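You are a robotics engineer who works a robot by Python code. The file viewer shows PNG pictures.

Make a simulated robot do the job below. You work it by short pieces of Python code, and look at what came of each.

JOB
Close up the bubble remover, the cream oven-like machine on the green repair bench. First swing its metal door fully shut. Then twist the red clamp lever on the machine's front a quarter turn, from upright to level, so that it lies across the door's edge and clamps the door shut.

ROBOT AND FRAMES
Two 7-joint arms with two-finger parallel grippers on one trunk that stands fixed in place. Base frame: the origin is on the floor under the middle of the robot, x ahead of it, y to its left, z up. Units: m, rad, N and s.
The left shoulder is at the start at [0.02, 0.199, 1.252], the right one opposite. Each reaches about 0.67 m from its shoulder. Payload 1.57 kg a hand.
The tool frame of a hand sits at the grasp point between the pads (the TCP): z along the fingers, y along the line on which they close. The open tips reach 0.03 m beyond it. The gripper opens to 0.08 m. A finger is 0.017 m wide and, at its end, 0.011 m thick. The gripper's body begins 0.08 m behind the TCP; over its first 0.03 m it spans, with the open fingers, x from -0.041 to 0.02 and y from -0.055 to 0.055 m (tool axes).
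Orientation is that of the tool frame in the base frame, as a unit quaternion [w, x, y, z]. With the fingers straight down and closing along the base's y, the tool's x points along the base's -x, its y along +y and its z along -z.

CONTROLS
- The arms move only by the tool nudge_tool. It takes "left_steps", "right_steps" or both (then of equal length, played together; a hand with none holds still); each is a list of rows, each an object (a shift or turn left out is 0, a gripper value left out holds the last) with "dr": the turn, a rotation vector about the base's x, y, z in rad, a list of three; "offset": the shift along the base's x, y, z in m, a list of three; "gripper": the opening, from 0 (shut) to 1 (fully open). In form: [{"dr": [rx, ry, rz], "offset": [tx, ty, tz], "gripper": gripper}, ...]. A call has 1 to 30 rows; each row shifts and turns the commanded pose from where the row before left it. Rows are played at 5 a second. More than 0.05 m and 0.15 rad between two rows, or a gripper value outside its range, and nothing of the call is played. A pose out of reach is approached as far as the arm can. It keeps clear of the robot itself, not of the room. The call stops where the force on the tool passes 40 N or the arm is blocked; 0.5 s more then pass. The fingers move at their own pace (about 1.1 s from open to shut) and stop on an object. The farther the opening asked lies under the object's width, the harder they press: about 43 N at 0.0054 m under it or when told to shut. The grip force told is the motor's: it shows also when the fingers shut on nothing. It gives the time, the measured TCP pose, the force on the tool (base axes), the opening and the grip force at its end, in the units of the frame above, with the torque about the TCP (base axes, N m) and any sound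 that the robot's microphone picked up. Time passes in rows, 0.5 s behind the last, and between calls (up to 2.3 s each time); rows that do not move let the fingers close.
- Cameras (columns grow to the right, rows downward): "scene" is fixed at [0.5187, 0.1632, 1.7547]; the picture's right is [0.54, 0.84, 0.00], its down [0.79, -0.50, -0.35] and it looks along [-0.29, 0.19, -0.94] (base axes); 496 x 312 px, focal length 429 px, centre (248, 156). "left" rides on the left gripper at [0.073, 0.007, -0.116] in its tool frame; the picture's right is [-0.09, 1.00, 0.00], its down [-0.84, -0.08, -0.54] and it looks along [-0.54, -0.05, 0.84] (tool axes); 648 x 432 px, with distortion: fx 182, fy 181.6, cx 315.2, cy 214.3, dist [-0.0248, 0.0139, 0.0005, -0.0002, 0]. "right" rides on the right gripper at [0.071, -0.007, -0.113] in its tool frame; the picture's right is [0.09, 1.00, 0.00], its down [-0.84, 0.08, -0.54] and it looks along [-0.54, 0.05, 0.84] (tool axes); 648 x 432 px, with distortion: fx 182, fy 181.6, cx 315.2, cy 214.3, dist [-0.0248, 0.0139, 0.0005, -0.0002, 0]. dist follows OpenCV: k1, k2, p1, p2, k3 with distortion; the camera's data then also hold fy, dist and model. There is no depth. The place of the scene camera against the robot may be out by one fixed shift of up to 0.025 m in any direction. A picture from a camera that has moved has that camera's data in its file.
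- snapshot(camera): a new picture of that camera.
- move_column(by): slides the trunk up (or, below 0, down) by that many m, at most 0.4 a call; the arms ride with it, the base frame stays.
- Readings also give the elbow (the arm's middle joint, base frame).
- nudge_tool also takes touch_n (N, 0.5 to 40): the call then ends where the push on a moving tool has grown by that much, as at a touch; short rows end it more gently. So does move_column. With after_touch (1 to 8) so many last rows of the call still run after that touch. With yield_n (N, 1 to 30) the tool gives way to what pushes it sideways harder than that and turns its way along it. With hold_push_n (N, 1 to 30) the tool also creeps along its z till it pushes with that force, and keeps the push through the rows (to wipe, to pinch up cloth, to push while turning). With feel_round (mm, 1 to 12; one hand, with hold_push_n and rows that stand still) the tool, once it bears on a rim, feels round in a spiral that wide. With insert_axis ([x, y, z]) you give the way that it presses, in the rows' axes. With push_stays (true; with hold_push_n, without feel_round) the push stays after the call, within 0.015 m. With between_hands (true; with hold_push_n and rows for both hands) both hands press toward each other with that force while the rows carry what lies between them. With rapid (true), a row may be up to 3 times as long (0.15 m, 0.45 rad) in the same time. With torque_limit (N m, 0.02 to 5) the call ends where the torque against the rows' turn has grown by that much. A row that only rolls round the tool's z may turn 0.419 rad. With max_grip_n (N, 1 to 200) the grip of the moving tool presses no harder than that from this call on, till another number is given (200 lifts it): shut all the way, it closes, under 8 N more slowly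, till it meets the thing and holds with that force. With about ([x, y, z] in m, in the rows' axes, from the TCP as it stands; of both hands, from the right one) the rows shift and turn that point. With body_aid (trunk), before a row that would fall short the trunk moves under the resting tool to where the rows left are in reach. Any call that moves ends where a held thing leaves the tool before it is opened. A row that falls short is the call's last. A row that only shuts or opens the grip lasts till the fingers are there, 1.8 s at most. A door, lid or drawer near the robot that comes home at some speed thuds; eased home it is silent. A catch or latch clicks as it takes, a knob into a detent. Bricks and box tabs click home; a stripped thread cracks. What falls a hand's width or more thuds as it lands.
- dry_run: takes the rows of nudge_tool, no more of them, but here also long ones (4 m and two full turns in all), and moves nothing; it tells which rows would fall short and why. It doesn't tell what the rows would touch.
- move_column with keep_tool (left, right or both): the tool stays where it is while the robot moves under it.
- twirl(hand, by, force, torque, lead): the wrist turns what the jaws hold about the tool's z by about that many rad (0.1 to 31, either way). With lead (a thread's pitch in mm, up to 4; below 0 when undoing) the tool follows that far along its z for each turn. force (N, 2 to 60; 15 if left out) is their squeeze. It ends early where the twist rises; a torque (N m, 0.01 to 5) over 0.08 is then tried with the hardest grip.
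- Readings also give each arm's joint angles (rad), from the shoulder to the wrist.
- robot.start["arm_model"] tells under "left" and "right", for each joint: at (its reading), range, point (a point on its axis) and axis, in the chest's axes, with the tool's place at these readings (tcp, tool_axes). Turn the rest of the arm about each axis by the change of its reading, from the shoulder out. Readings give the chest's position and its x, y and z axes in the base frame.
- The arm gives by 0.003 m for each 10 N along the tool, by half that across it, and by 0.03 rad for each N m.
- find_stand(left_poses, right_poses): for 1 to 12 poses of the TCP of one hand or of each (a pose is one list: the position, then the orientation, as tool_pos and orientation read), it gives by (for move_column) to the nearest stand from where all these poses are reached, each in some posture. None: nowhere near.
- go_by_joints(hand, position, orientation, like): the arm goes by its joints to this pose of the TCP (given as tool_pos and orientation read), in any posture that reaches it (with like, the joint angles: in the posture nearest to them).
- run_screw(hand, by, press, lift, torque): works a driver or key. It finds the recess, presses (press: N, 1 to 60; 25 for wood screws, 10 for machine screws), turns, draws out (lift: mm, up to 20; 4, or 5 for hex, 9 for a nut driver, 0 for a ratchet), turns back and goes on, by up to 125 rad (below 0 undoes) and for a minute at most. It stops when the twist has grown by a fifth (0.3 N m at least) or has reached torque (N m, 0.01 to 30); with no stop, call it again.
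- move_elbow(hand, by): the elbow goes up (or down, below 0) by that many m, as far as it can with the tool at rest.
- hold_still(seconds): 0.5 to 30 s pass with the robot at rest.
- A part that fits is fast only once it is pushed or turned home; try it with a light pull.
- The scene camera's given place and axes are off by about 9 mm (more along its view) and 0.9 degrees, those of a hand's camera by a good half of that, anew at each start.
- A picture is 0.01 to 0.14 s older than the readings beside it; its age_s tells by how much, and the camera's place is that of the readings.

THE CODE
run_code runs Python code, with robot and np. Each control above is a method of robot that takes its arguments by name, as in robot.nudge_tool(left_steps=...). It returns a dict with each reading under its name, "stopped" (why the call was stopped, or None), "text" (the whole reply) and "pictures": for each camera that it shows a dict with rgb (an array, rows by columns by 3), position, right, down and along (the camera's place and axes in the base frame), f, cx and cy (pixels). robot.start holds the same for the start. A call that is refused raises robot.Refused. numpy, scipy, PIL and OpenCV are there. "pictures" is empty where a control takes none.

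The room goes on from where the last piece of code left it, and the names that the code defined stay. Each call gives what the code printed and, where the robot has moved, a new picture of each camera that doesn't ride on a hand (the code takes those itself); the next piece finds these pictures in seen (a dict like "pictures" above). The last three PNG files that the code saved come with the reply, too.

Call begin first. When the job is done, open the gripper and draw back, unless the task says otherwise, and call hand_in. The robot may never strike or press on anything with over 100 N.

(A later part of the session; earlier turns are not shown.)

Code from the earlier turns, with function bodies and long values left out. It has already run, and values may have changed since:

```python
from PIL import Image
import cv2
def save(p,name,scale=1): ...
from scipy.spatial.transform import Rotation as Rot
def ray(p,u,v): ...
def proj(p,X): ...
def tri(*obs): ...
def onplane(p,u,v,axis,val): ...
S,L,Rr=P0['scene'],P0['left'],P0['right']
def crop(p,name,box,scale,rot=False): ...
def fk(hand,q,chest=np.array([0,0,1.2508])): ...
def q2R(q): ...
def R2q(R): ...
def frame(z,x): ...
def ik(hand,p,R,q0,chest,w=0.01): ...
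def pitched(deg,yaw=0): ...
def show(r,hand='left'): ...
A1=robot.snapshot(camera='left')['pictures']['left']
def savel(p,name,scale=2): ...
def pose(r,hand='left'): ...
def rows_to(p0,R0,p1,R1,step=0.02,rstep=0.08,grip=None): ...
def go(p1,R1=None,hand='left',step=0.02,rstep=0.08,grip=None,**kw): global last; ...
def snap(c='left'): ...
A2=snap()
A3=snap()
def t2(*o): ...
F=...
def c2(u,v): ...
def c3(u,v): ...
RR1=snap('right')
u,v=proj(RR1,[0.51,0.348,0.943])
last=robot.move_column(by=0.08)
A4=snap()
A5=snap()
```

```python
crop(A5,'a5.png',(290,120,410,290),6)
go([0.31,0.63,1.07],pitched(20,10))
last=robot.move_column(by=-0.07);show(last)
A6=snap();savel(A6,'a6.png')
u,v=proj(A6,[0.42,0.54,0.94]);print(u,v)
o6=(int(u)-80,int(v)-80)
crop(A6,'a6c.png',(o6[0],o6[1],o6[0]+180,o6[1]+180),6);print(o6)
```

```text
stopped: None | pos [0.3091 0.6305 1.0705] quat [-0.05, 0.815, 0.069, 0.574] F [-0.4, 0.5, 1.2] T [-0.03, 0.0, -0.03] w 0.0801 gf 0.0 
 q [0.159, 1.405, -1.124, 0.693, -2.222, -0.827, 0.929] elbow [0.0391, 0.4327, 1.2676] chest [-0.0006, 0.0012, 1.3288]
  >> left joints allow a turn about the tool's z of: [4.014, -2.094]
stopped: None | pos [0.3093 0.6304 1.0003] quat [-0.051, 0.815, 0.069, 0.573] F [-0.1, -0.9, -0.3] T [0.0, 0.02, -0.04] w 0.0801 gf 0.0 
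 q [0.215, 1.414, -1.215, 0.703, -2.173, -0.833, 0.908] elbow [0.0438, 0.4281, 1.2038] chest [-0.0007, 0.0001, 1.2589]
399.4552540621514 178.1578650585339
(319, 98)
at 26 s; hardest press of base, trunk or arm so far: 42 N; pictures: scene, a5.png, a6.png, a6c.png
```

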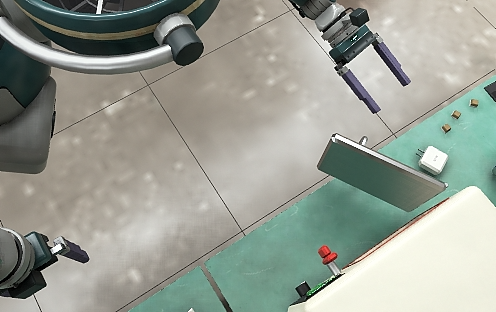

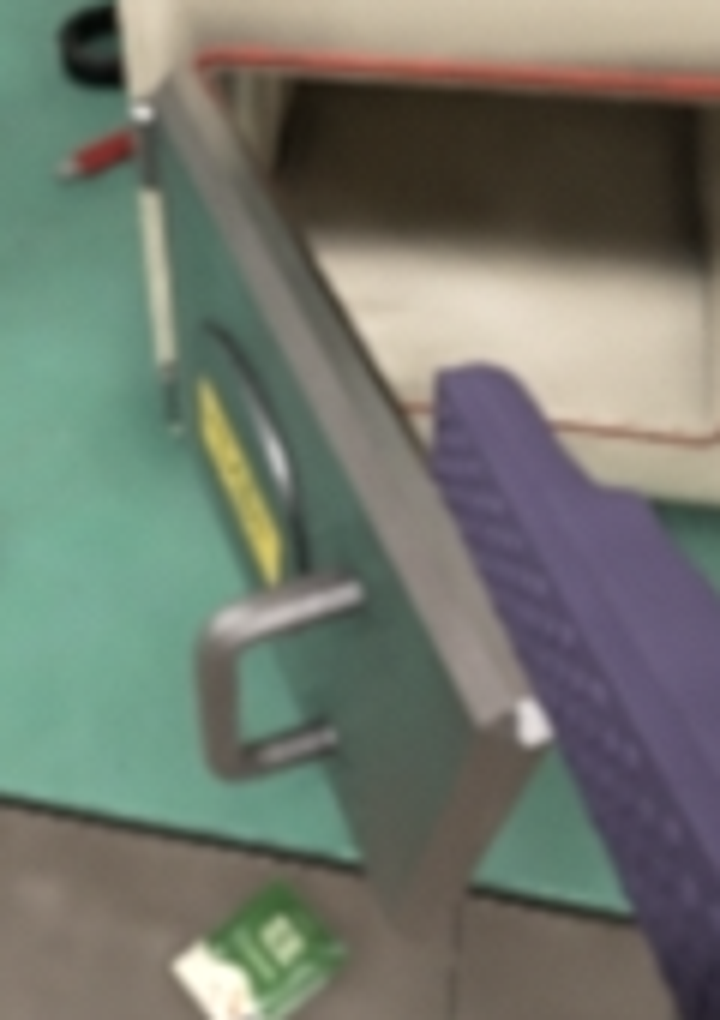

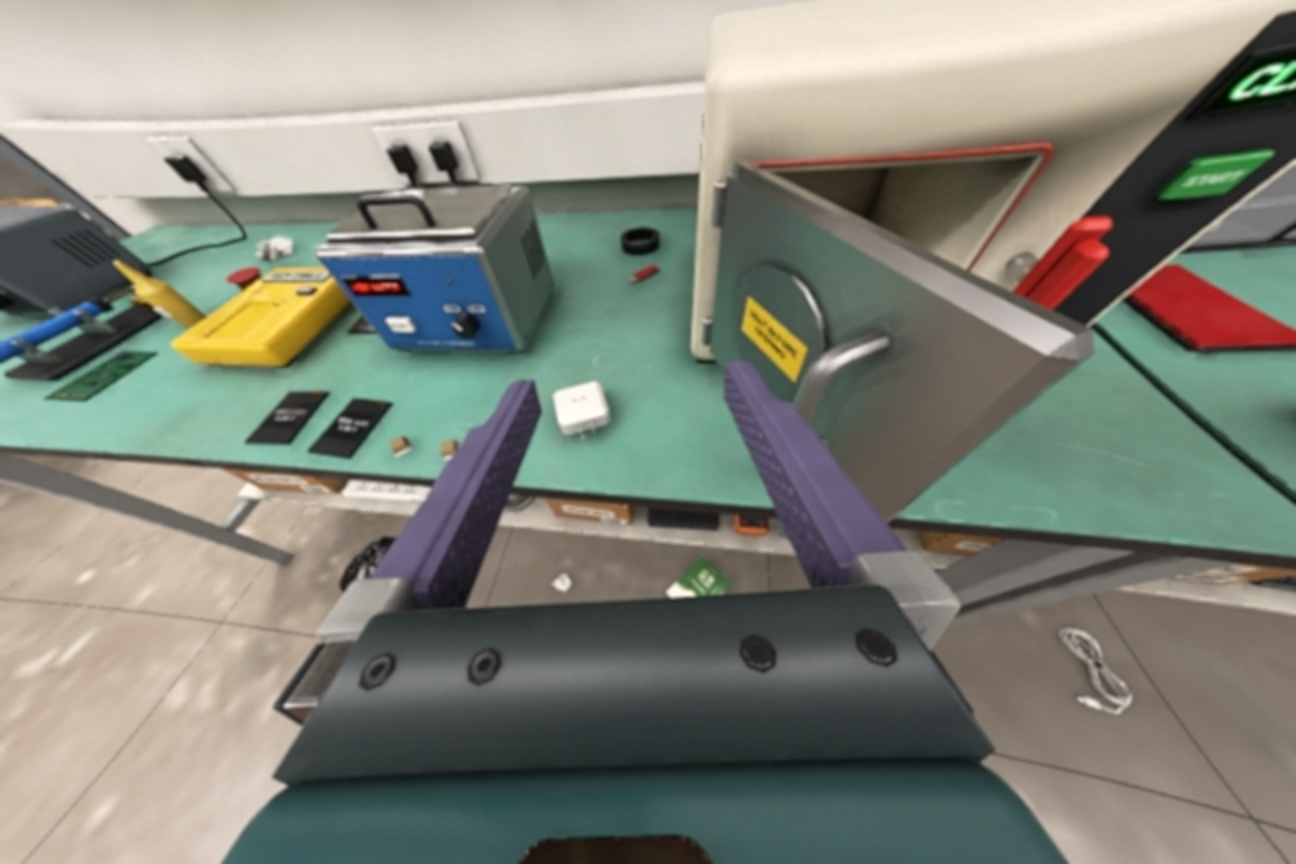

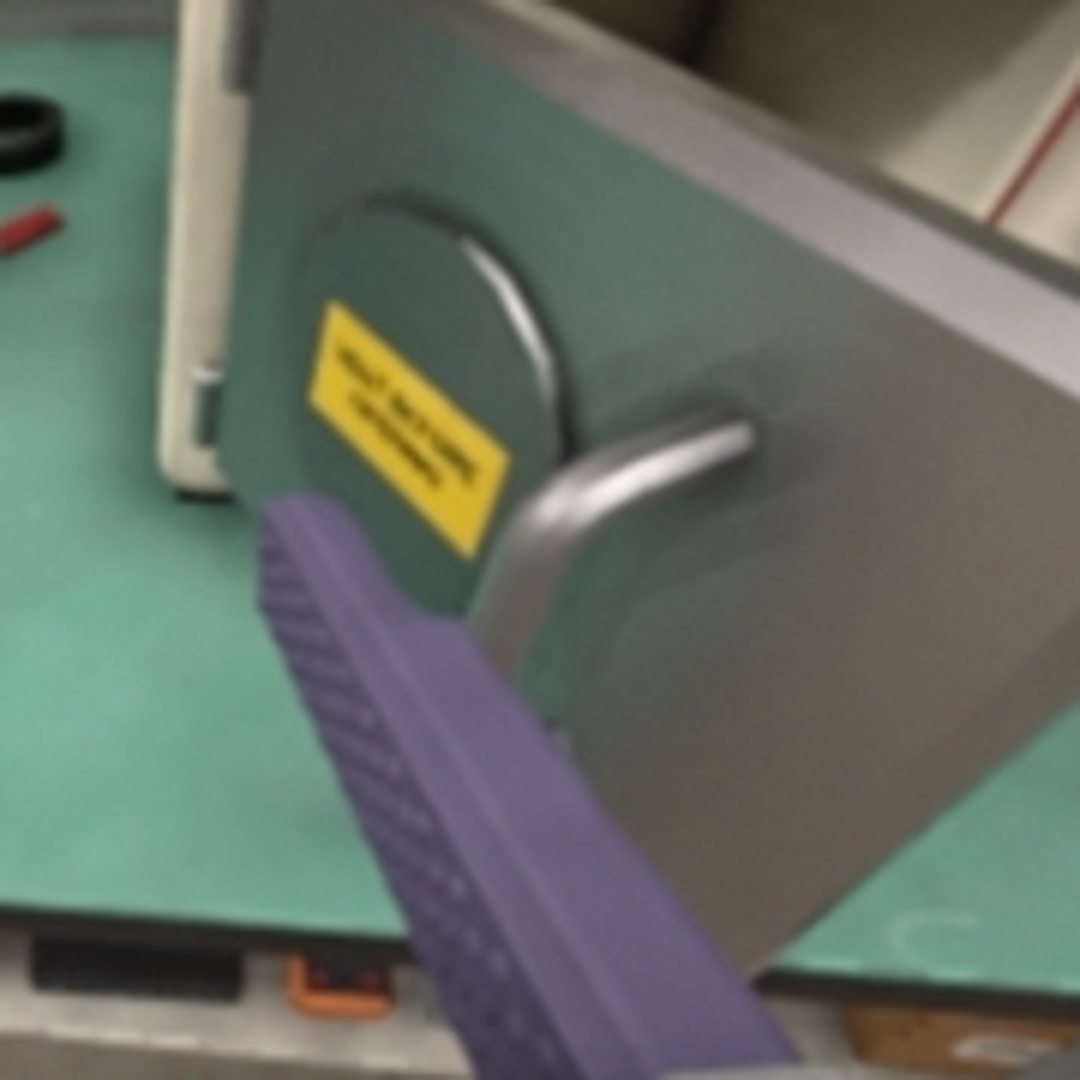

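```python
def c5(u,v): return (A5,290+u/6-.5,120+v/6-.5)
def c6(u,v): return (A6,319+u/6-.5,98+v/6-.5)
def f6(u,v): return (A6,u/2-.5,v/2-.5)
print('hinge top',tri(c5(143,112),f6(720,185)))
print('hinge bot',tri(c5(172,372),c6(208,374)))
print('handle top foot',tri(c5(358,592),c6(745,432)))
print('handle top bend',tri(c5(222,635),c6(545,520)))
print('outer top free corner',tri(c5(480,728),f6(1047,357)))
print('inner top free corner',tri(c5(540,715),f6(1092,335)))
print('label TL',tri(c5(203,377),c6(333,300)))
print('label TR',tri(c5(281,545),c6(512,457)))
print('label BR',tri(c5(276,588),c6(473,560)))
print('handle bot foot',tri(c5(335,735),(L,280+(1200-435)/5-.5,160+(1000-740)/5-.5)))
print('handle bot bend',tri(c5(228,765),(L,280+(1200-388)/5-.5,160+(1000-757)/5-.5)))
print('handle top bend',tri(c5(222,635),(L,280+(1200-232)/5-.5,160+(1000-618)/5-.5)))
```

```text
hinge top (array([0.5236, 0.5966, 1.0061]), array([0.0007, 0.0007]))
hinge bot (array([0.5283, 0.5971, 0.8881]), array([0.0006, 0.0006]))
handle top foot (array([0.3852, 0.5148, 0.9828]), array([0.0002, 0.0002]))
handle top bend (array([0.3737, 0.545 , 0.9726]), array([0., 0.]))
outer top free corner (array([0.3412, 0.4885, 1.0124]), array([0.0007, 0.0007]))
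inner top free corner (array([0.3433, 0.4797, 1.0193]), array([0.0002, 0.0002]))
label TL (array([0.4733, 0.5709, 0.9504]), array([0.0004, 0.0004]))
label TR (array([0.4166, 0.5375, 0.95  ]), array([0.0005, 0.0005]))
label BR (array([0.4195, 0.5381, 0.9186]), array([0.0014, 0.0014]))
handle bot foot (array([0.3763, 0.5174, 0.9013]), array([0.0074, 0.0074]))
handle bot bend (array([0.3743, 0.5464, 0.8843]), array([0.0011, 0.0011]))
handle top bend (array([0.3736, 0.5453, 0.9712]), array([0.0007, 0.0007]))
at 26 s; hardest press of base, trunk or arm so far: 42 N; pictures: none, as the robot has not moved
```

```python
H=np.array([0.526,0.597,0])
def uu(t): t=np.radians(t);return np.array([-np.sin(t),-np.cos(t),0])
def nn(t): t=np.radians(t);return np.array([-np.cos(t),np.sin(t),0])
def pushpose(th,gap=0,r=0.192,z=0.95):
    yaw=np.interp(th,[0,59.5],[4,-15]);pit=np.interp(th,[0,59.5],[8,15])
    R=pitched(pit,yaw)
    c=0.011*abs(R[:,1]@nn(th))+0.006*abs(R[:,0]@nn(th))
    tip=H+r*uu(th)+(c+gap)*nn(th)+[0,0,z]
    return tip-0.03*R[:,2],R
p,R=pushpose(59.5,0.012);print(p)
go([0.27,0.585,1.01],pitched(15,-5),grip=0)
last=robot.move_column(by=-0.055);show(last)
go(p-0.04*R[:,2],R)
A7=snap();savel(A7,'a7.png')
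```

```text
[0.322  0.525  0.9578]
stopped: None | pos [0.2698 0.5846 1.0107] quat [0.027, 0.794, -0.032, 0.607] F [0.3, -0.5, -0.2] T [0.01, -0.02, 0.02] w 0.0 gf 31.5 
 q [0.021, 1.44, -1.269, 0.693, -2.08, -1.241, 0.833] elbow [0.0313, 0.4342, 1.2039] chest [-0.0007, 0.0001, 1.2589]
  >> left joints allow a turn about the tool's z of: [3.84, -2.094]
stopped: None | pos [0.27   0.5857 0.9549] quat [0.027, 0.794, -0.032, 0.607] F [-0.1, 0.1, -0.5] T [-0.03, 0.02, 0.0] w 0.0 gf 31.6 
 q [0.005, 1.428, -1.243, 0.677, -2.093, -1.243, 0.84] elbow [0.0276, 0.431, 1.1483] chest [-0.0013, 0.0008, 1.2069]
stopped: None | pos [0.2833 0.5349 0.9692] quat [0.08, 0.787, -0.107, 0.603] F [-0.5, -0.1, 0.4] T [-0.01, 0.01, 0.0] w 0.0 gf 31.4 
 q [0.031, 1.546, -1.229, 0.92, -2.196, -1.246, 0.744] elbow [0.0274, 0.4358, 1.1753] chest [-0.0013, 0.0008, 1.207]
  >> left joints allow a turn about the tool's z of: [3.665, -2.269]
at 30 s; hardest press of base, trunk or arm so far: 42 N; pictures: scene, a7.png
```

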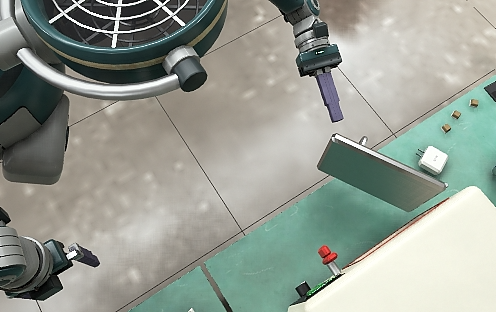

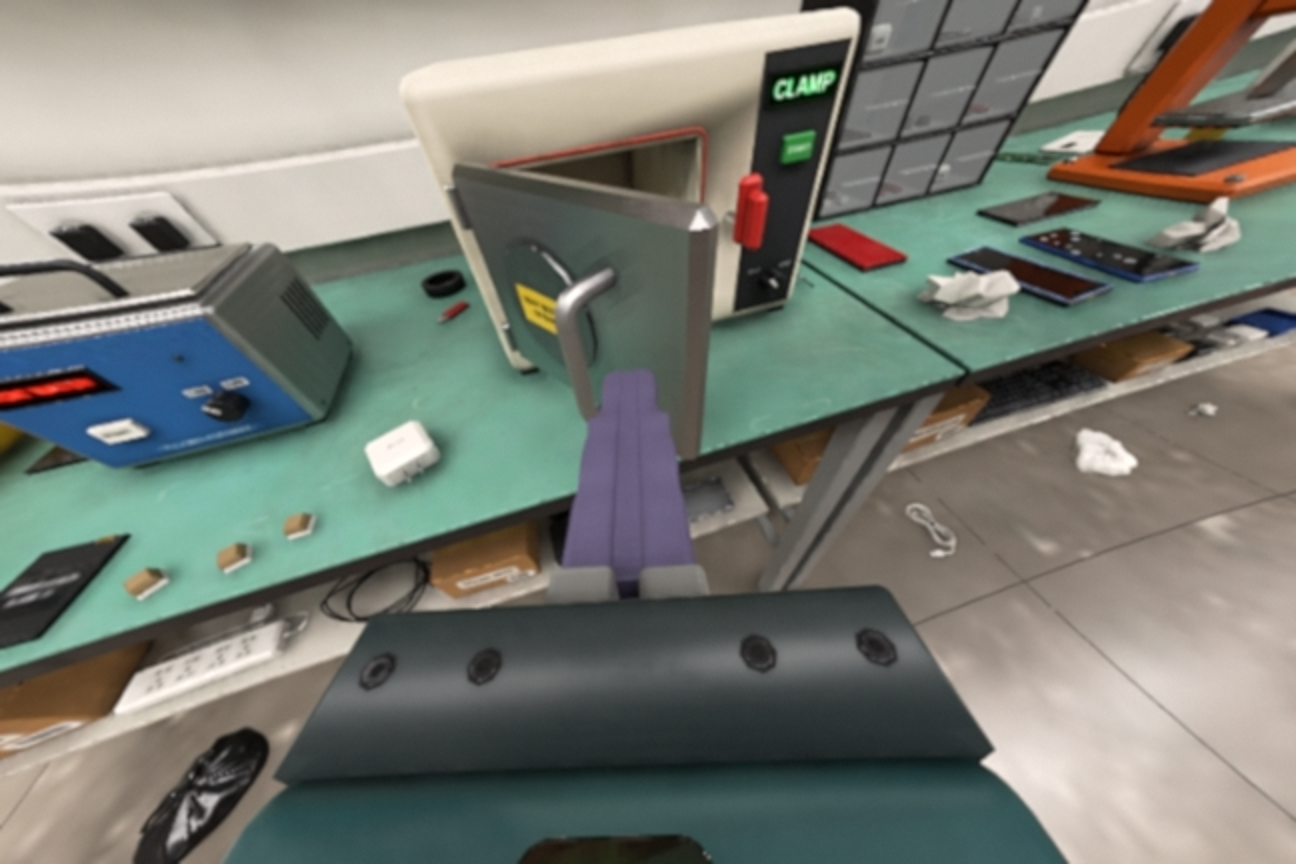

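```python
def path(poses,hand='left',**kw):
    global last
    p0,R0=pose(last,hand);rows=[]
    for p1,R1 in poses:
        rows.append({'offset':(p1-p0).tolist(),'dr':Rot.from_matrix(R1@R0.T).as_rotvec().tolist()});p0,R0=p1,R1
    d=robot.dry_run(**{hand+'_steps':rows})['text']
    if 'every row is in reach' not in d:
        print('DRY:',d);raise RuntimeError('not in reach')
    last=robot.nudge_tool(**{hand+'_steps':rows},**kw);show(last,hand);return last
go(p,R,step=0.008,touch_n=5)
if last['stopped'] is None:
    path([pushpose(59.5,g) for g in (0.008,0.004,0)]+[pushpose(t) for t in np.arange(58,39.9,-1.5)],touch_n=12)
A8=snap();savel(A8,'a8.png')
```

```text
stopped: None | pos [0.3245 0.5242 0.9576] quat [0.081, 0.784, -0.103, 0.607] F [0.1, -1.2, -0.5] T [-0.01, 0.0, -0.02] w 0.0 gf 31.8 
 q [0.162, 1.449, -1.147, 0.878, -2.361, -1.103, 0.806] elbow [0.0359, 0.4345, 1.1541] chest [-0.0013, 0.0008, 1.207]
  >> left joints allow a turn about the tool's z of: [3.84, -2.094]
stopped: None | pos [0.3672 0.4582 0.9549] quat [0.047, 0.781, -0.058, 0.621] F [0.5, 1.0, 0.1] T [-0.02, -0.03, 0.0] w 0.0 gf 31.9 
 q [0.162, 1.534, -1.093, 1.419, -1.943, -0.75, 0.312] elbow [0.0377, 0.4359, 1.1772] chest [-0.0013, 0.0008, 1.207]
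  >> left joints allow a turn about the tool's z of: [3.316, -2.618]
at 36 s; hardest press of base, trunk or arm so far: 42 N; pictures: scene, a8.png
```

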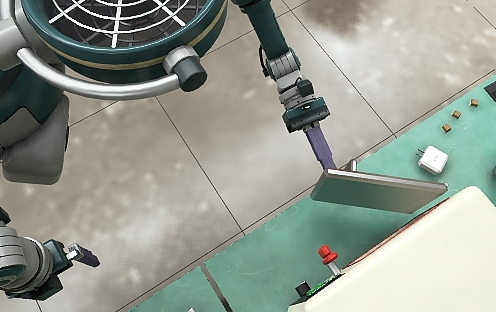

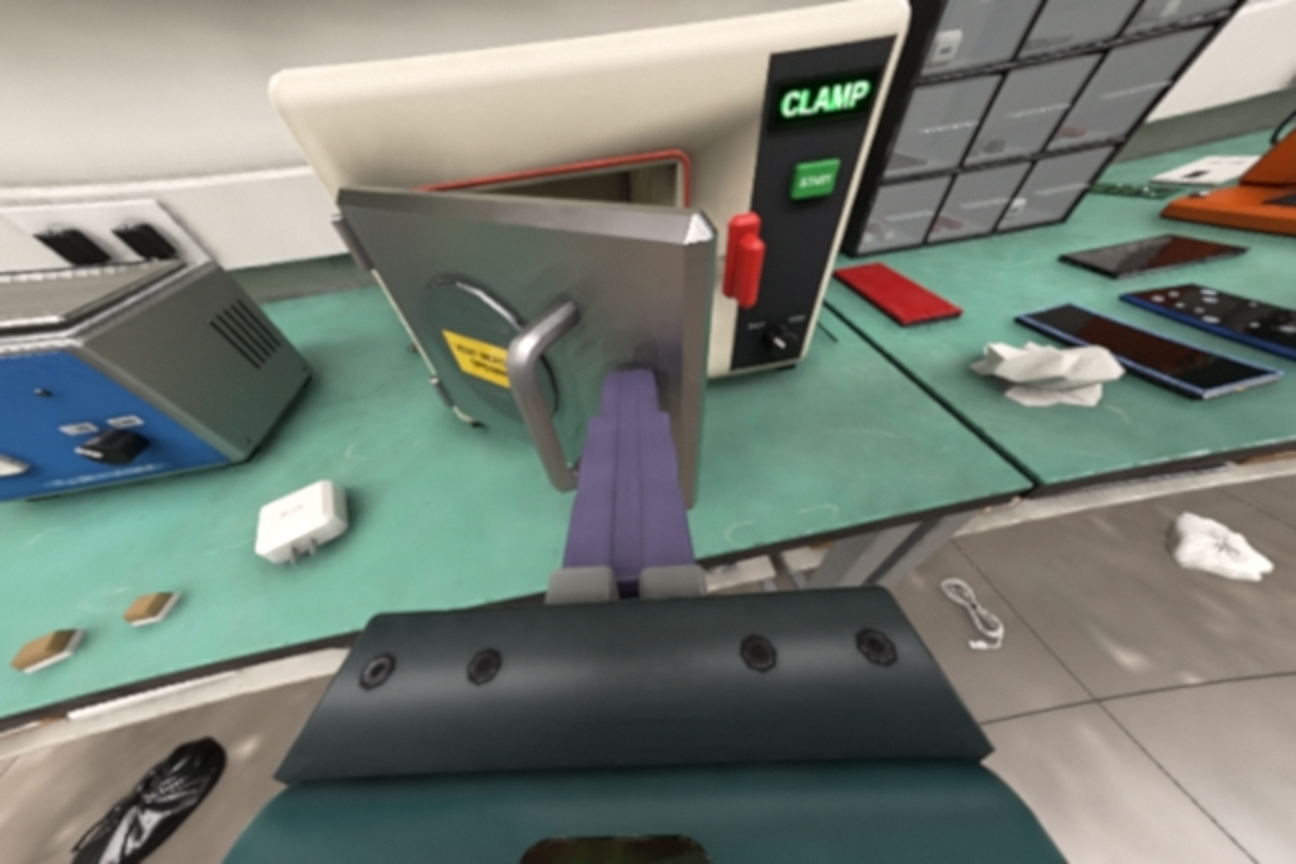

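```python
path([pushpose(t) for t in np.arange(38.5,6.9,-1.5)],touch_n=8)
A9=snap();savel(A9,'a9.png')
crop(snap('scene'),'s.png',(270,150,496,312),5)
```

```text
stopped: None | pos [0.4713 0.4062 0.9557] quat [-0.01, 0.761, 0.011, 0.649] F [-0.9, -0.3, 0.2] T [0.03, 0.01, 0.0] w 0.0 gf 31.6 
 q [0.368, 1.166, -0.904, 1.414, -1.365, -0.422, -0.476] elbow [0.0774, 0.4102, 1.1056] chest [-0.0013, 0.0008, 1.207]
  >> left joints allow a turn about the tool's z of: [2.618, -6.283]
at 41 s; hardest press of base, trunk or arm so far: 42 N; pictures: scene, a9.png, s.png
```

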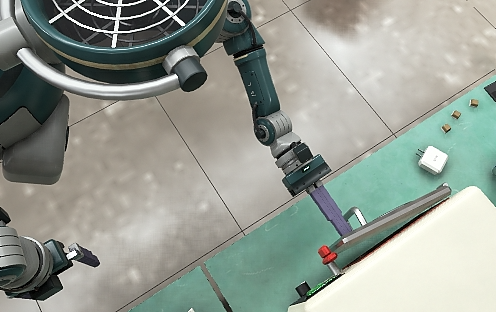

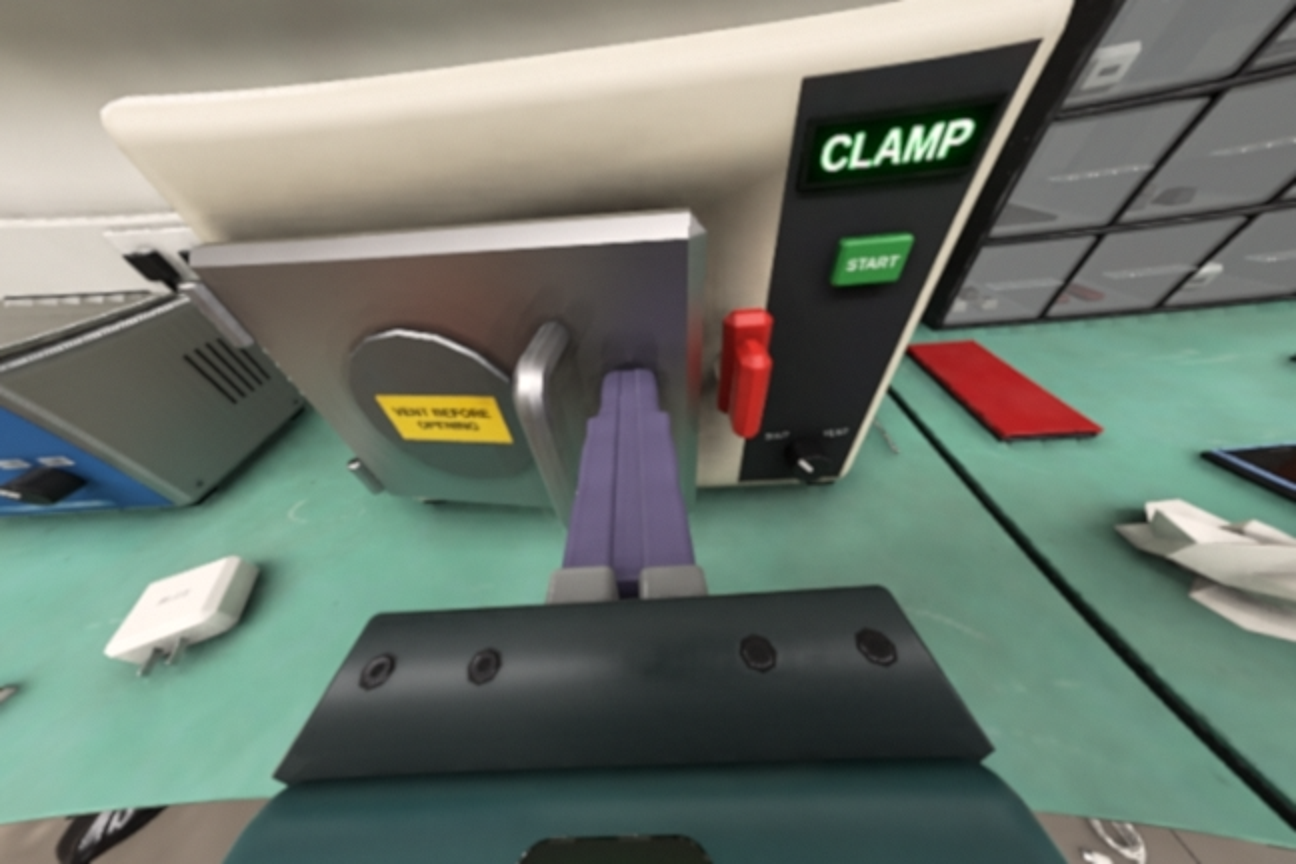

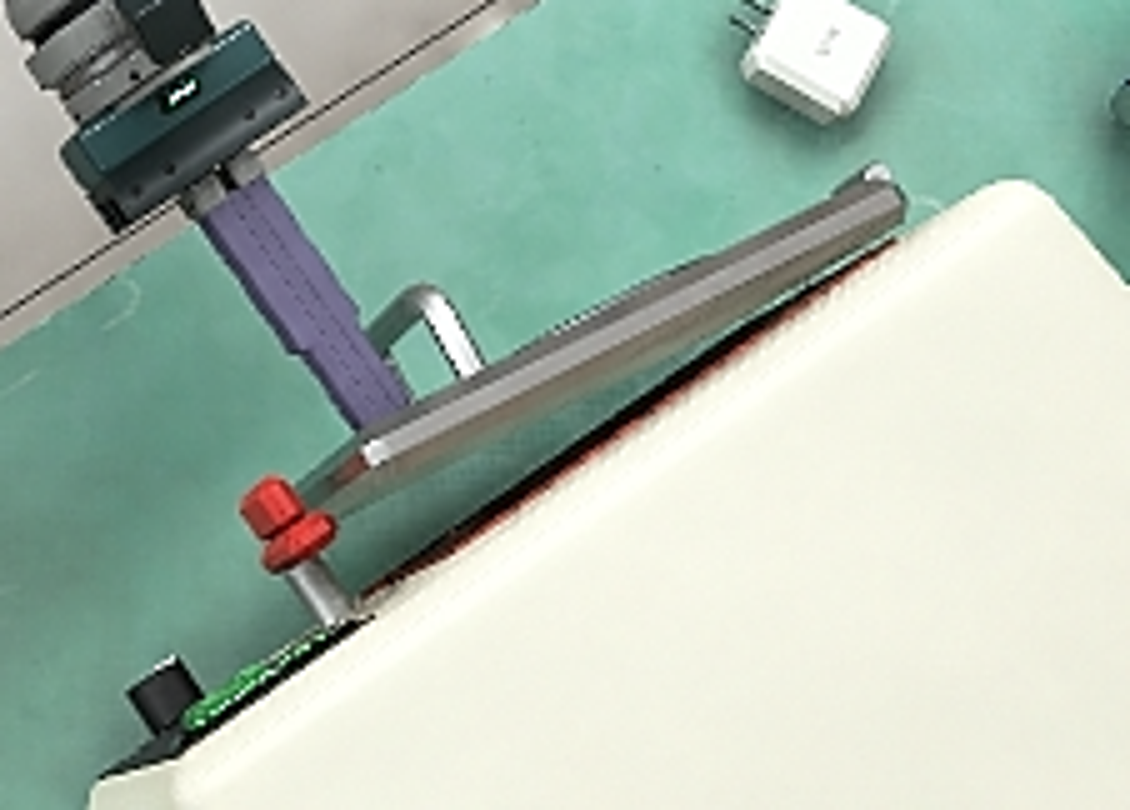

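```python
last=robot.nudge_tool(left_steps=[{'offset':[0.0015,-0.00005,0]}]*24,touch_n=6);show(last)
last=robot.hold_still(seconds=0.5);show(last)
A10=snap();savel(A10,'a10.png')
crop(snap('scene'),'s.png',(270,150,496,312),5)
```

```text
stopped: stopped in row 22 (left hand): the force on the tool changed by as much as was asked; the commanded pose now lies on the row's line, as far along as the tool got | pos [0.4972 0.4033 0.955 ] quat [-0.009, 0.76, 0.01, 0.649] F [-2.9, 0.2, -0.2] T [-0.02, -0.02, 0.0] w 0.0 gf 31.3 
 q [0.468, 1.065, -0.902, 1.281, -1.447, -0.339, -0.44] elbow [0.0947, 0.4007, 1.0931] chest [-0.0016, 0.0009, 1.207]
  >> left joints allow a turn about the tool's z of: [2.618, -3.491]
  >> stopped in row 22 (left hand): the force on the tool changed by as much as was asked; the commanded pose now lies on the row's line, as far along as the tool got
stopped: None | pos [0.4972 0.4033 0.955 ] quat [-0.009, 0.76, 0.01, 0.649] F [-2.8, 1.1, 1.2] T [0.01, -0.03, 0.03] w 0.0 gf 31.4 
 q [0.468, 1.065, -0.902, 1.281, -1.447, -0.337, -0.44] elbow [0.0947, 0.4007, 1.0931] chest [-0.0016, 0.0009, 1.207]
at 46 s; hardest press of base, trunk or arm so far: 42 N; pictures: scene, a10.png, s.png
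```

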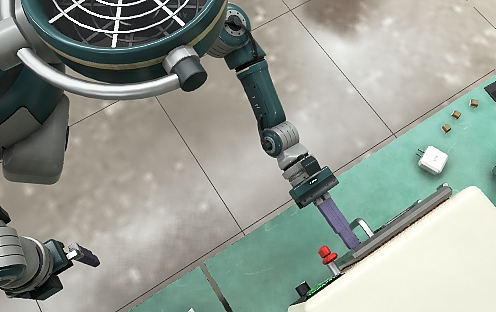

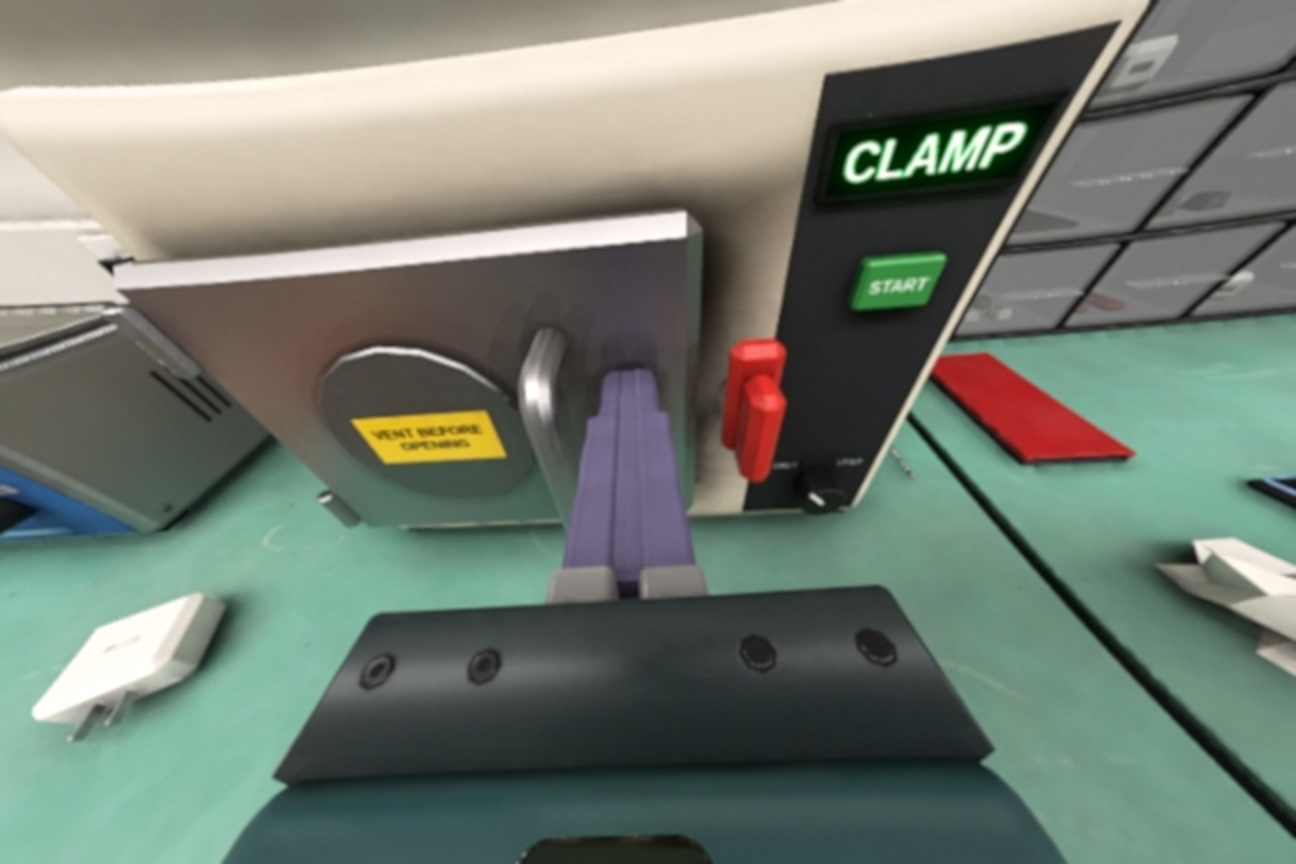

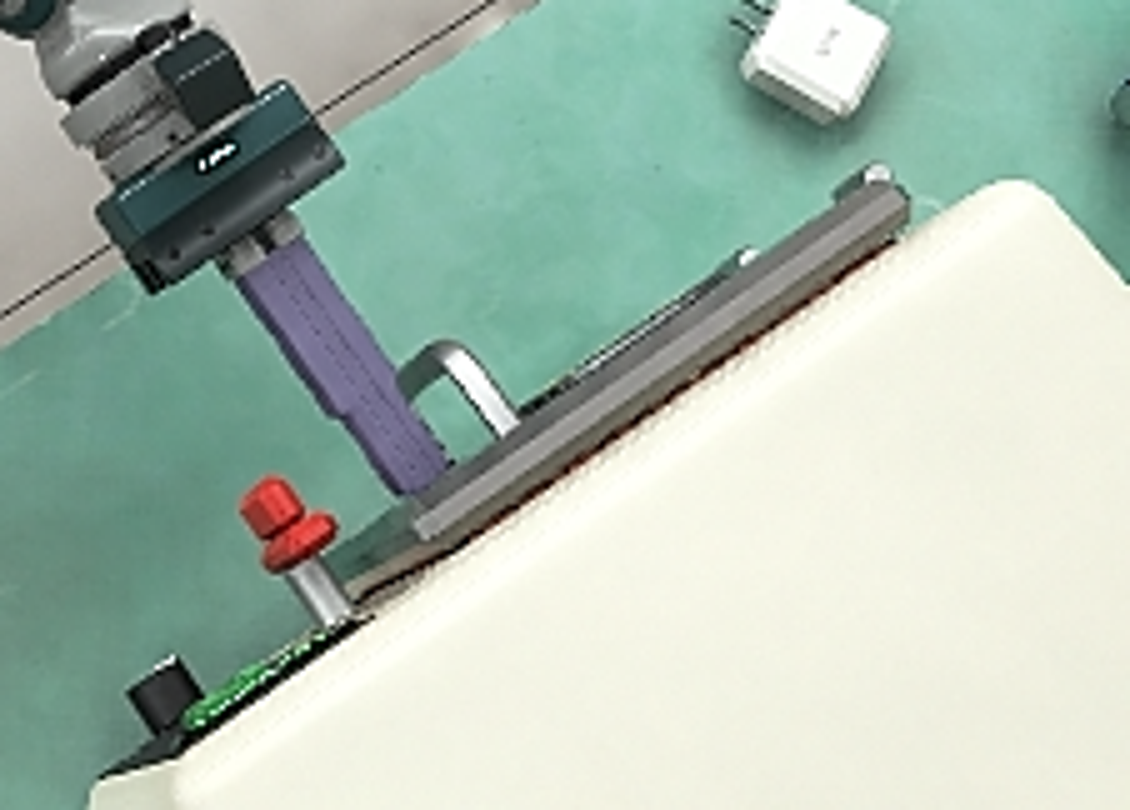

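```python
last=robot.nudge_tool(left_steps=[{'offset':[0.0005,0,0]}]*8,touch_n=8);show(last)
last=robot.hold_still(seconds=0.5);show(last)
S1=snap('scene')
p0,R0=pose(last)
go(p0+[-0.01,0,0],step=0.002)
go([0.43,0.38,0.945],pitched(0,0),step=0.012)
S2=snap('scene')
im=np.vstack([cv2.resize(S['rgb'][170:312,290:470],None,fx=5,fy=5,interpolation=cv2.INTER_CUBIC) for S in (S1,S2)]);Image.fromarray(im).save('s.png')
A11=snap();savel(A11,'a11.png')
```

```text
stopped: stopped in row 7 (left hand): the force on the tool changed by as much as was asked; the commanded pose now lies on the row's line, as far along as the tool got | pos [0.4972 0.4033 0.9551] quat [-0.01, 0.761, 0.011, 0.648] F [-3.0, -0.5, -0.7] T [0.02, -0.01, -0.01] w 0.0 gf 31.5 
 q [0.469, 1.066, -0.902, 1.281, -1.449, -0.332, -0.438] elbow [0.0967, 0.398, 1.0941] chest [-0.0018, 0.0008, 1.207]
  >> left joints allow a turn about the tool's z of: [2.618, -3.491]
  >> stopped in row 7 (left hand): the force on the tool changed by as much as was asked; the commanded pose now lies on the row's line, as far along as the tool got
stopped: None | pos [0.4972 0.4033 0.955 ] quat [-0.009, 0.76, 0.011, 0.649] F [-3.7, -0.1, 0.7] T [-0.05, -0.02, -0.04] w 0.0 gf 31.3 
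 q [0.468, 1.065, -0.902, 1.279, -1.456, -0.335, -0.431] elbow [0.0967, 0.398, 1.0941] chest [-0.0017, 0.0008, 1.207]
stopped: None | pos [0.4902 0.4048 0.955 ] quat [-0.011, 0.761, 0.012, 0.648] F [-0.7, -0.2, 0.7] T [-0.01, 0.02, 0.01] w 0.0 gf 31.3 
 q [0.431, 1.098, -0.895, 1.326, -1.412, -0.36, -0.463] elbow [0.0904, 0.4045, 1.0968] chest [-0.0013, 0.0008, 1.207]
  >> left joints allow a turn about the tool's z of: [2.618, -3.491]
stopped: None | pos [0.4278 0.3807 0.9449] quat [0.0, 0.705, -0.001, 0.709] F [0.3, 1.2, 0.0] T [-0.03, -0.04, -0.02] w 0.0 gf 31.7 
 q [0.182, 1.152, -0.925, 1.48, -1.567, -0.759, -0.354] elbow [0.0573, 0.4088, 1.0938] chest [-0.0013, 0.0008, 1.207]
  >> left joints allow a turn about the tool's z of: [2.618, -3.316]
at 52 s; hardest press of base, trunk or arm so far: 42 N; pictures: scene, s.png, a11.png
```

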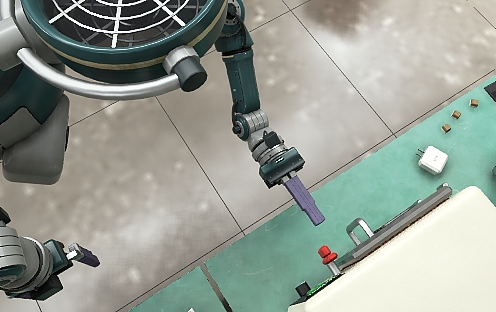

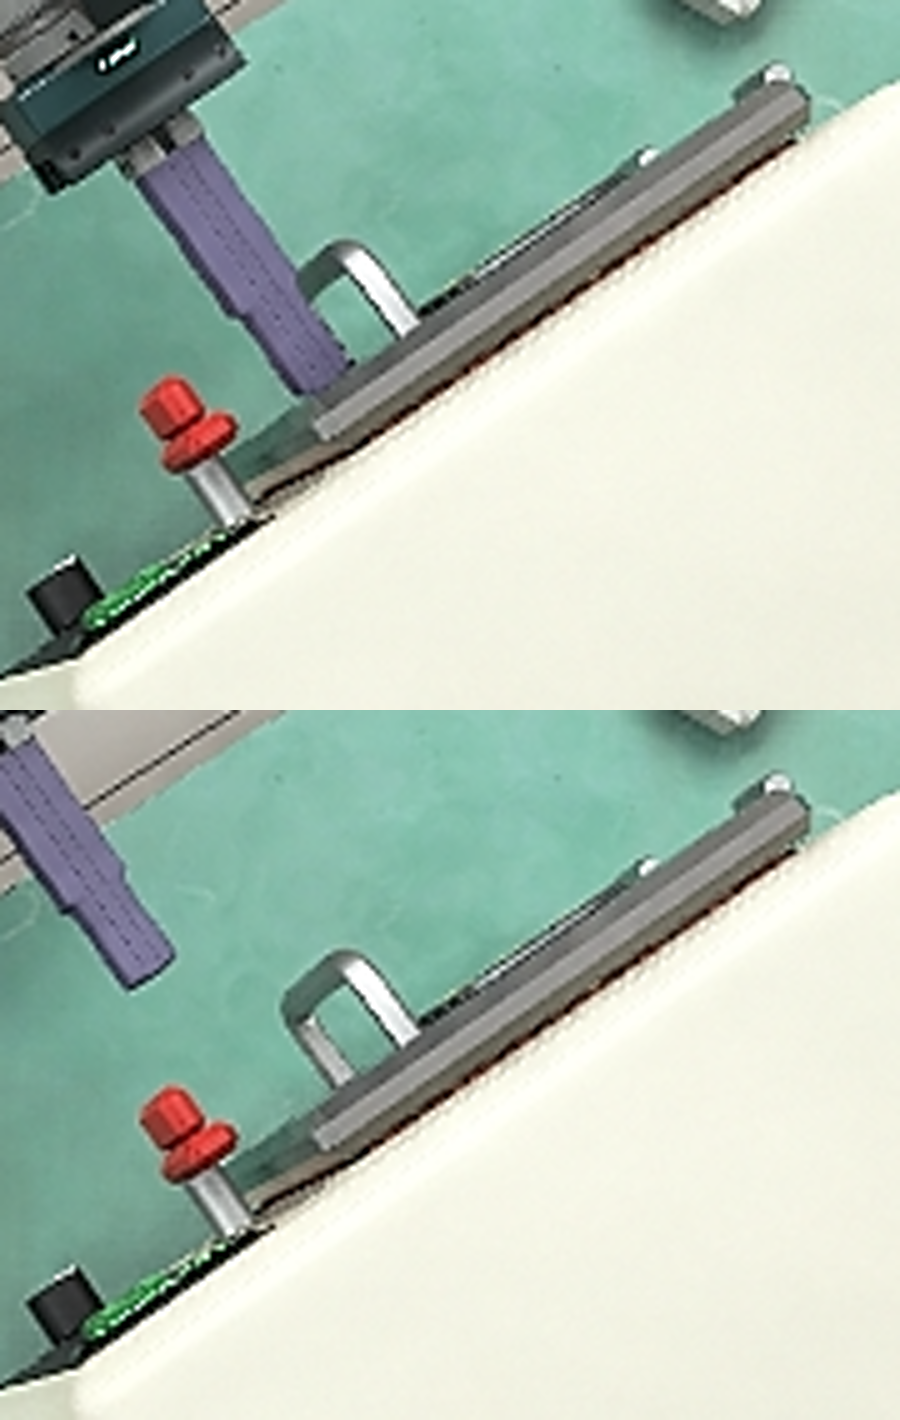

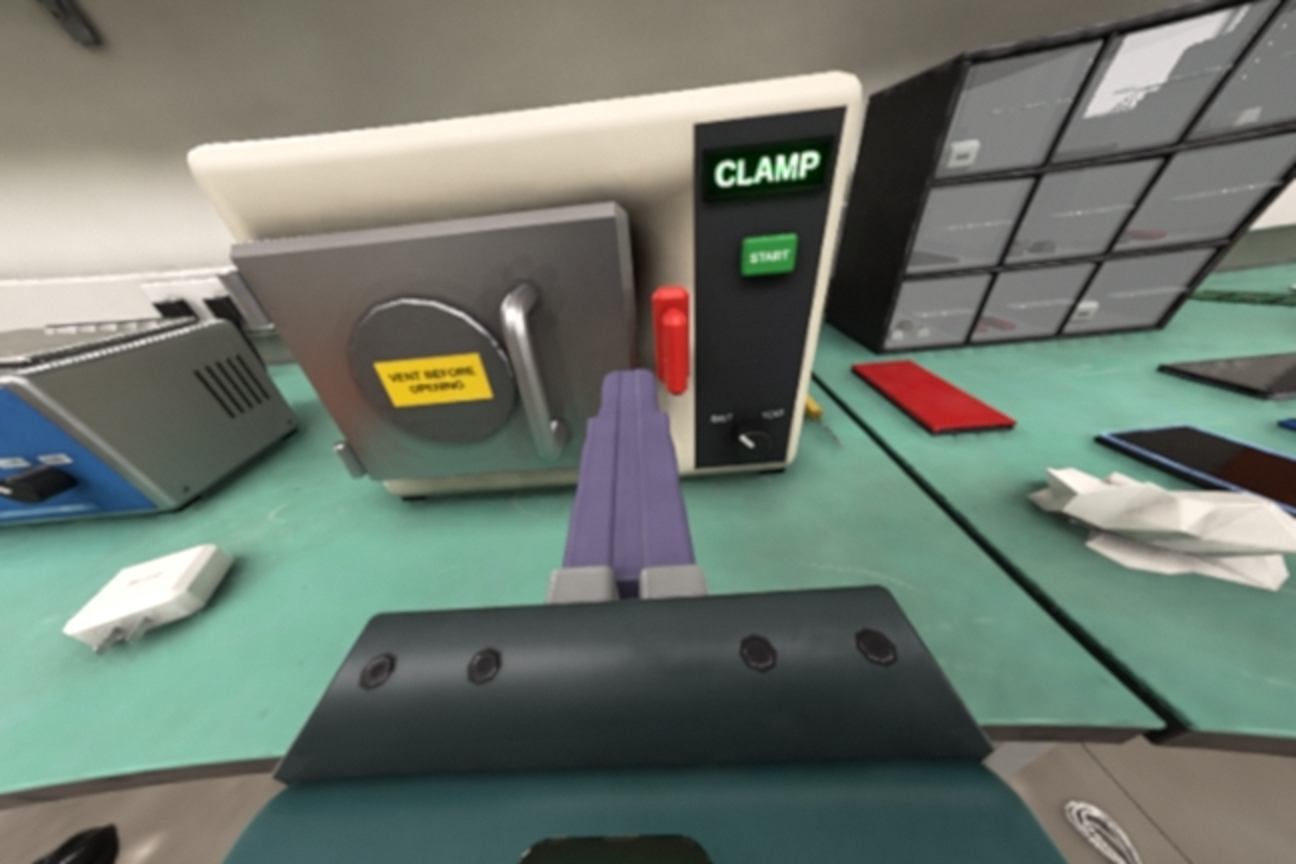

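```python
p0,R0=pose(last)
print('tip top projected (2x)',(proj(A11,p0+R0@[0.006,0,0.03])+.5)*2,' seen ~ (628,371)')
RL=pitched(0,0)
go([0.455,0.3565,0.937],RL,step=0.008,grip=0.45)
last=robot.hold_still(seconds=0.5);show(last)
A12=snap()
def overlay(p,pts,box,scale,name):
    im=cv2.resize(p['rgb'][box[1]:box[3],box[0]:box[2]],None,fx=scale,fy=scale,interpolation=cv2.INTER_CUBIC)
    for X in pts:
        u,v=proj(p,X);cv2.drawMarker(im,(int((u+.5-box[0])*scale),int((v+.5-box[1])*scale)),(0,255,255),cv2.MARKER_CROSS,12,1)
    Image.fromarray(im).save(name)
p0,R0=pose(last)
overlay(A12,[[0.496,0.3565,0.962],[0.496,0.3565,0.923],[0.514,0.3565,0.971],p0+R0@[0.006,0.018,0.03],p0+R0@[0.006,-0.018,0.03]],(255,110,375,230),8,'a12.png')
crop(snap('scene'),'s.png',(270,190,400,312),7)
```

```text
tip top projected (2x) [630.0485 379.821 ]  seen ~ (628,371)
stopped: None | pos [0.4548 0.3556 0.9371] quat [0.002, 0.705, -0.003, 0.709] F [-0.1, 0.2, -0.4] T [0.0, 0.0, 0.03] w 0.0359 gf 0.1 
 q [0.271, 1.016, -0.922, 1.4, -1.566, -0.686, -0.435] elbow [0.0731, 0.3894, 1.0751] chest [-0.0013, 0.0008, 1.207]
  >> left joints allow a turn about the tool's z of: [2.443, -3.316]
stopped: None | pos [0.4547 0.3556 0.9371] quat [0.001, 0.705, -0.002, 0.709] F [-0.2, 0.4, 0.0] T [-0.01, 0.03, -0.01] w 0.0359 gf 0.0 
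 q [0.269, 1.018, -0.922, 1.4, -1.566, -0.686, -0.435] elbow [0.0732, 0.3883, 1.0713] chest [-0.0013, 0.0008, 1.207]
at 54 s; hardest press of base, trunk or arm so far: 42 N; pictures: scene, a12.png, s.png
```

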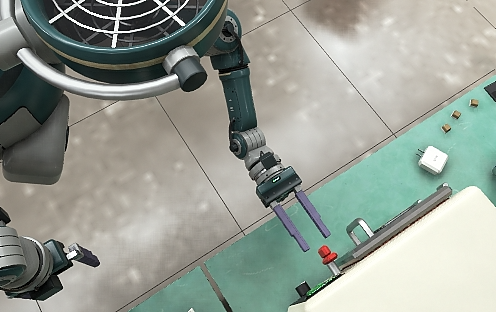

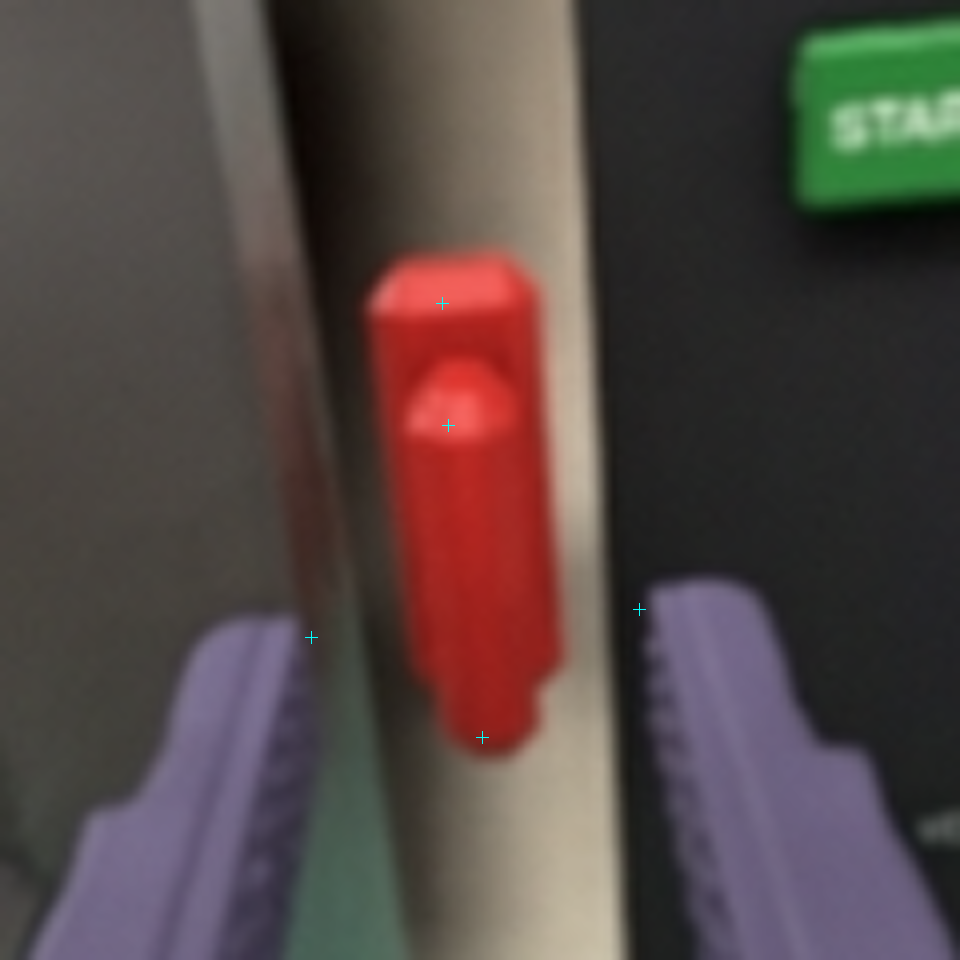

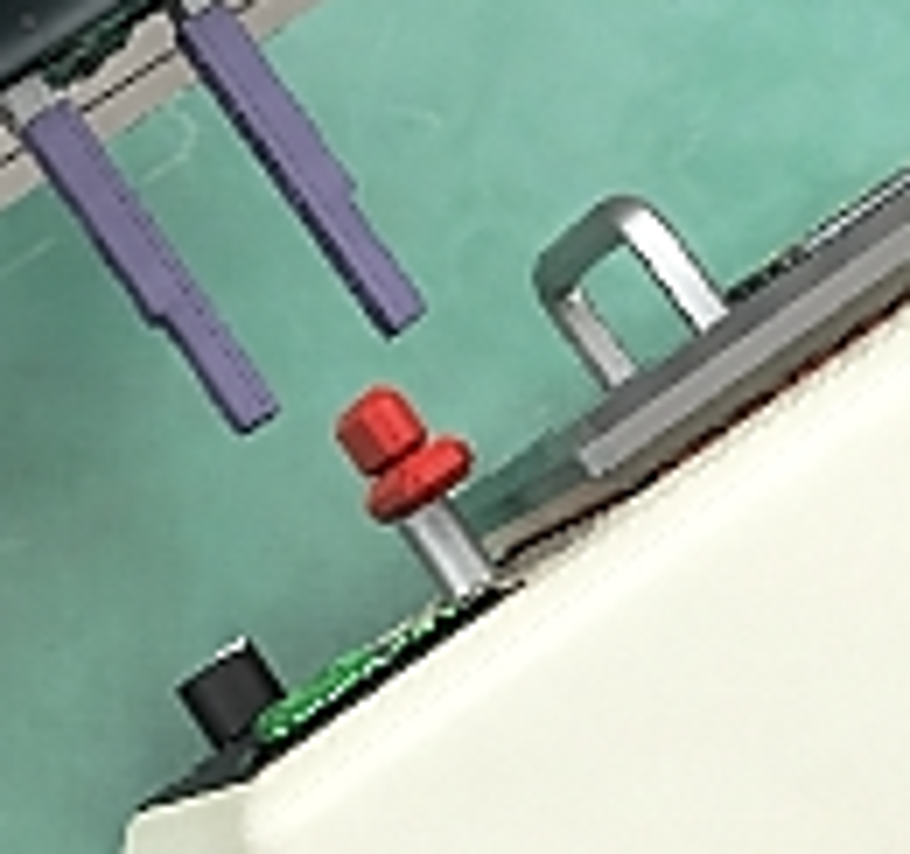

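```python
go([0.482,0.3556,0.937],RL,step=0.003,touch_n=4)
last=robot.nudge_tool(left_steps=[{'gripper':0.25}]+[{}]*1);show(last)
A13=snap();overlay(A13,[],(255,120,375,240),8,'a13.png')
crop(snap('scene'),'s.png',(270,190,400,312),7)
```

```text
stopped: None | pos [0.4824 0.3559 0.9373] quat [-0.002, 0.709, 0.003, 0.705] F [-0.2, 0.4, 0.3] T [0.01, 0.01, 0.01] w 0.0359 gf 0.0 
 q [0.372, 0.941, -0.927, 1.283, -1.595, -0.602, -0.408] elbow [0.0948, 0.3811, 1.063] chest [-0.0012, 0.0008, 1.207]
  >> left joints allow a turn about the tool's z of: [2.618, -3.316]
stopped: None | pos [0.4824 0.3559 0.9373] quat [-0.002, 0.709, 0.003, 0.705] F [0.4, 0.1, -0.1] T [-0.02, -0.01, -0.03] w 0.02 gf 0.0 
 q [0.372, 0.941, -0.927, 1.283, -1.595, -0.602, -0.408] elbow [0.0948, 0.3811, 1.063] chest [-0.0013, 0.0008, 1.207]
  >> left joints allow a turn about the tool's z of: [2.618, -3.316]
at 57 s; hardest press of base, trunk or arm so far: 42 N; pictures: scene, a13.png, s.png
```

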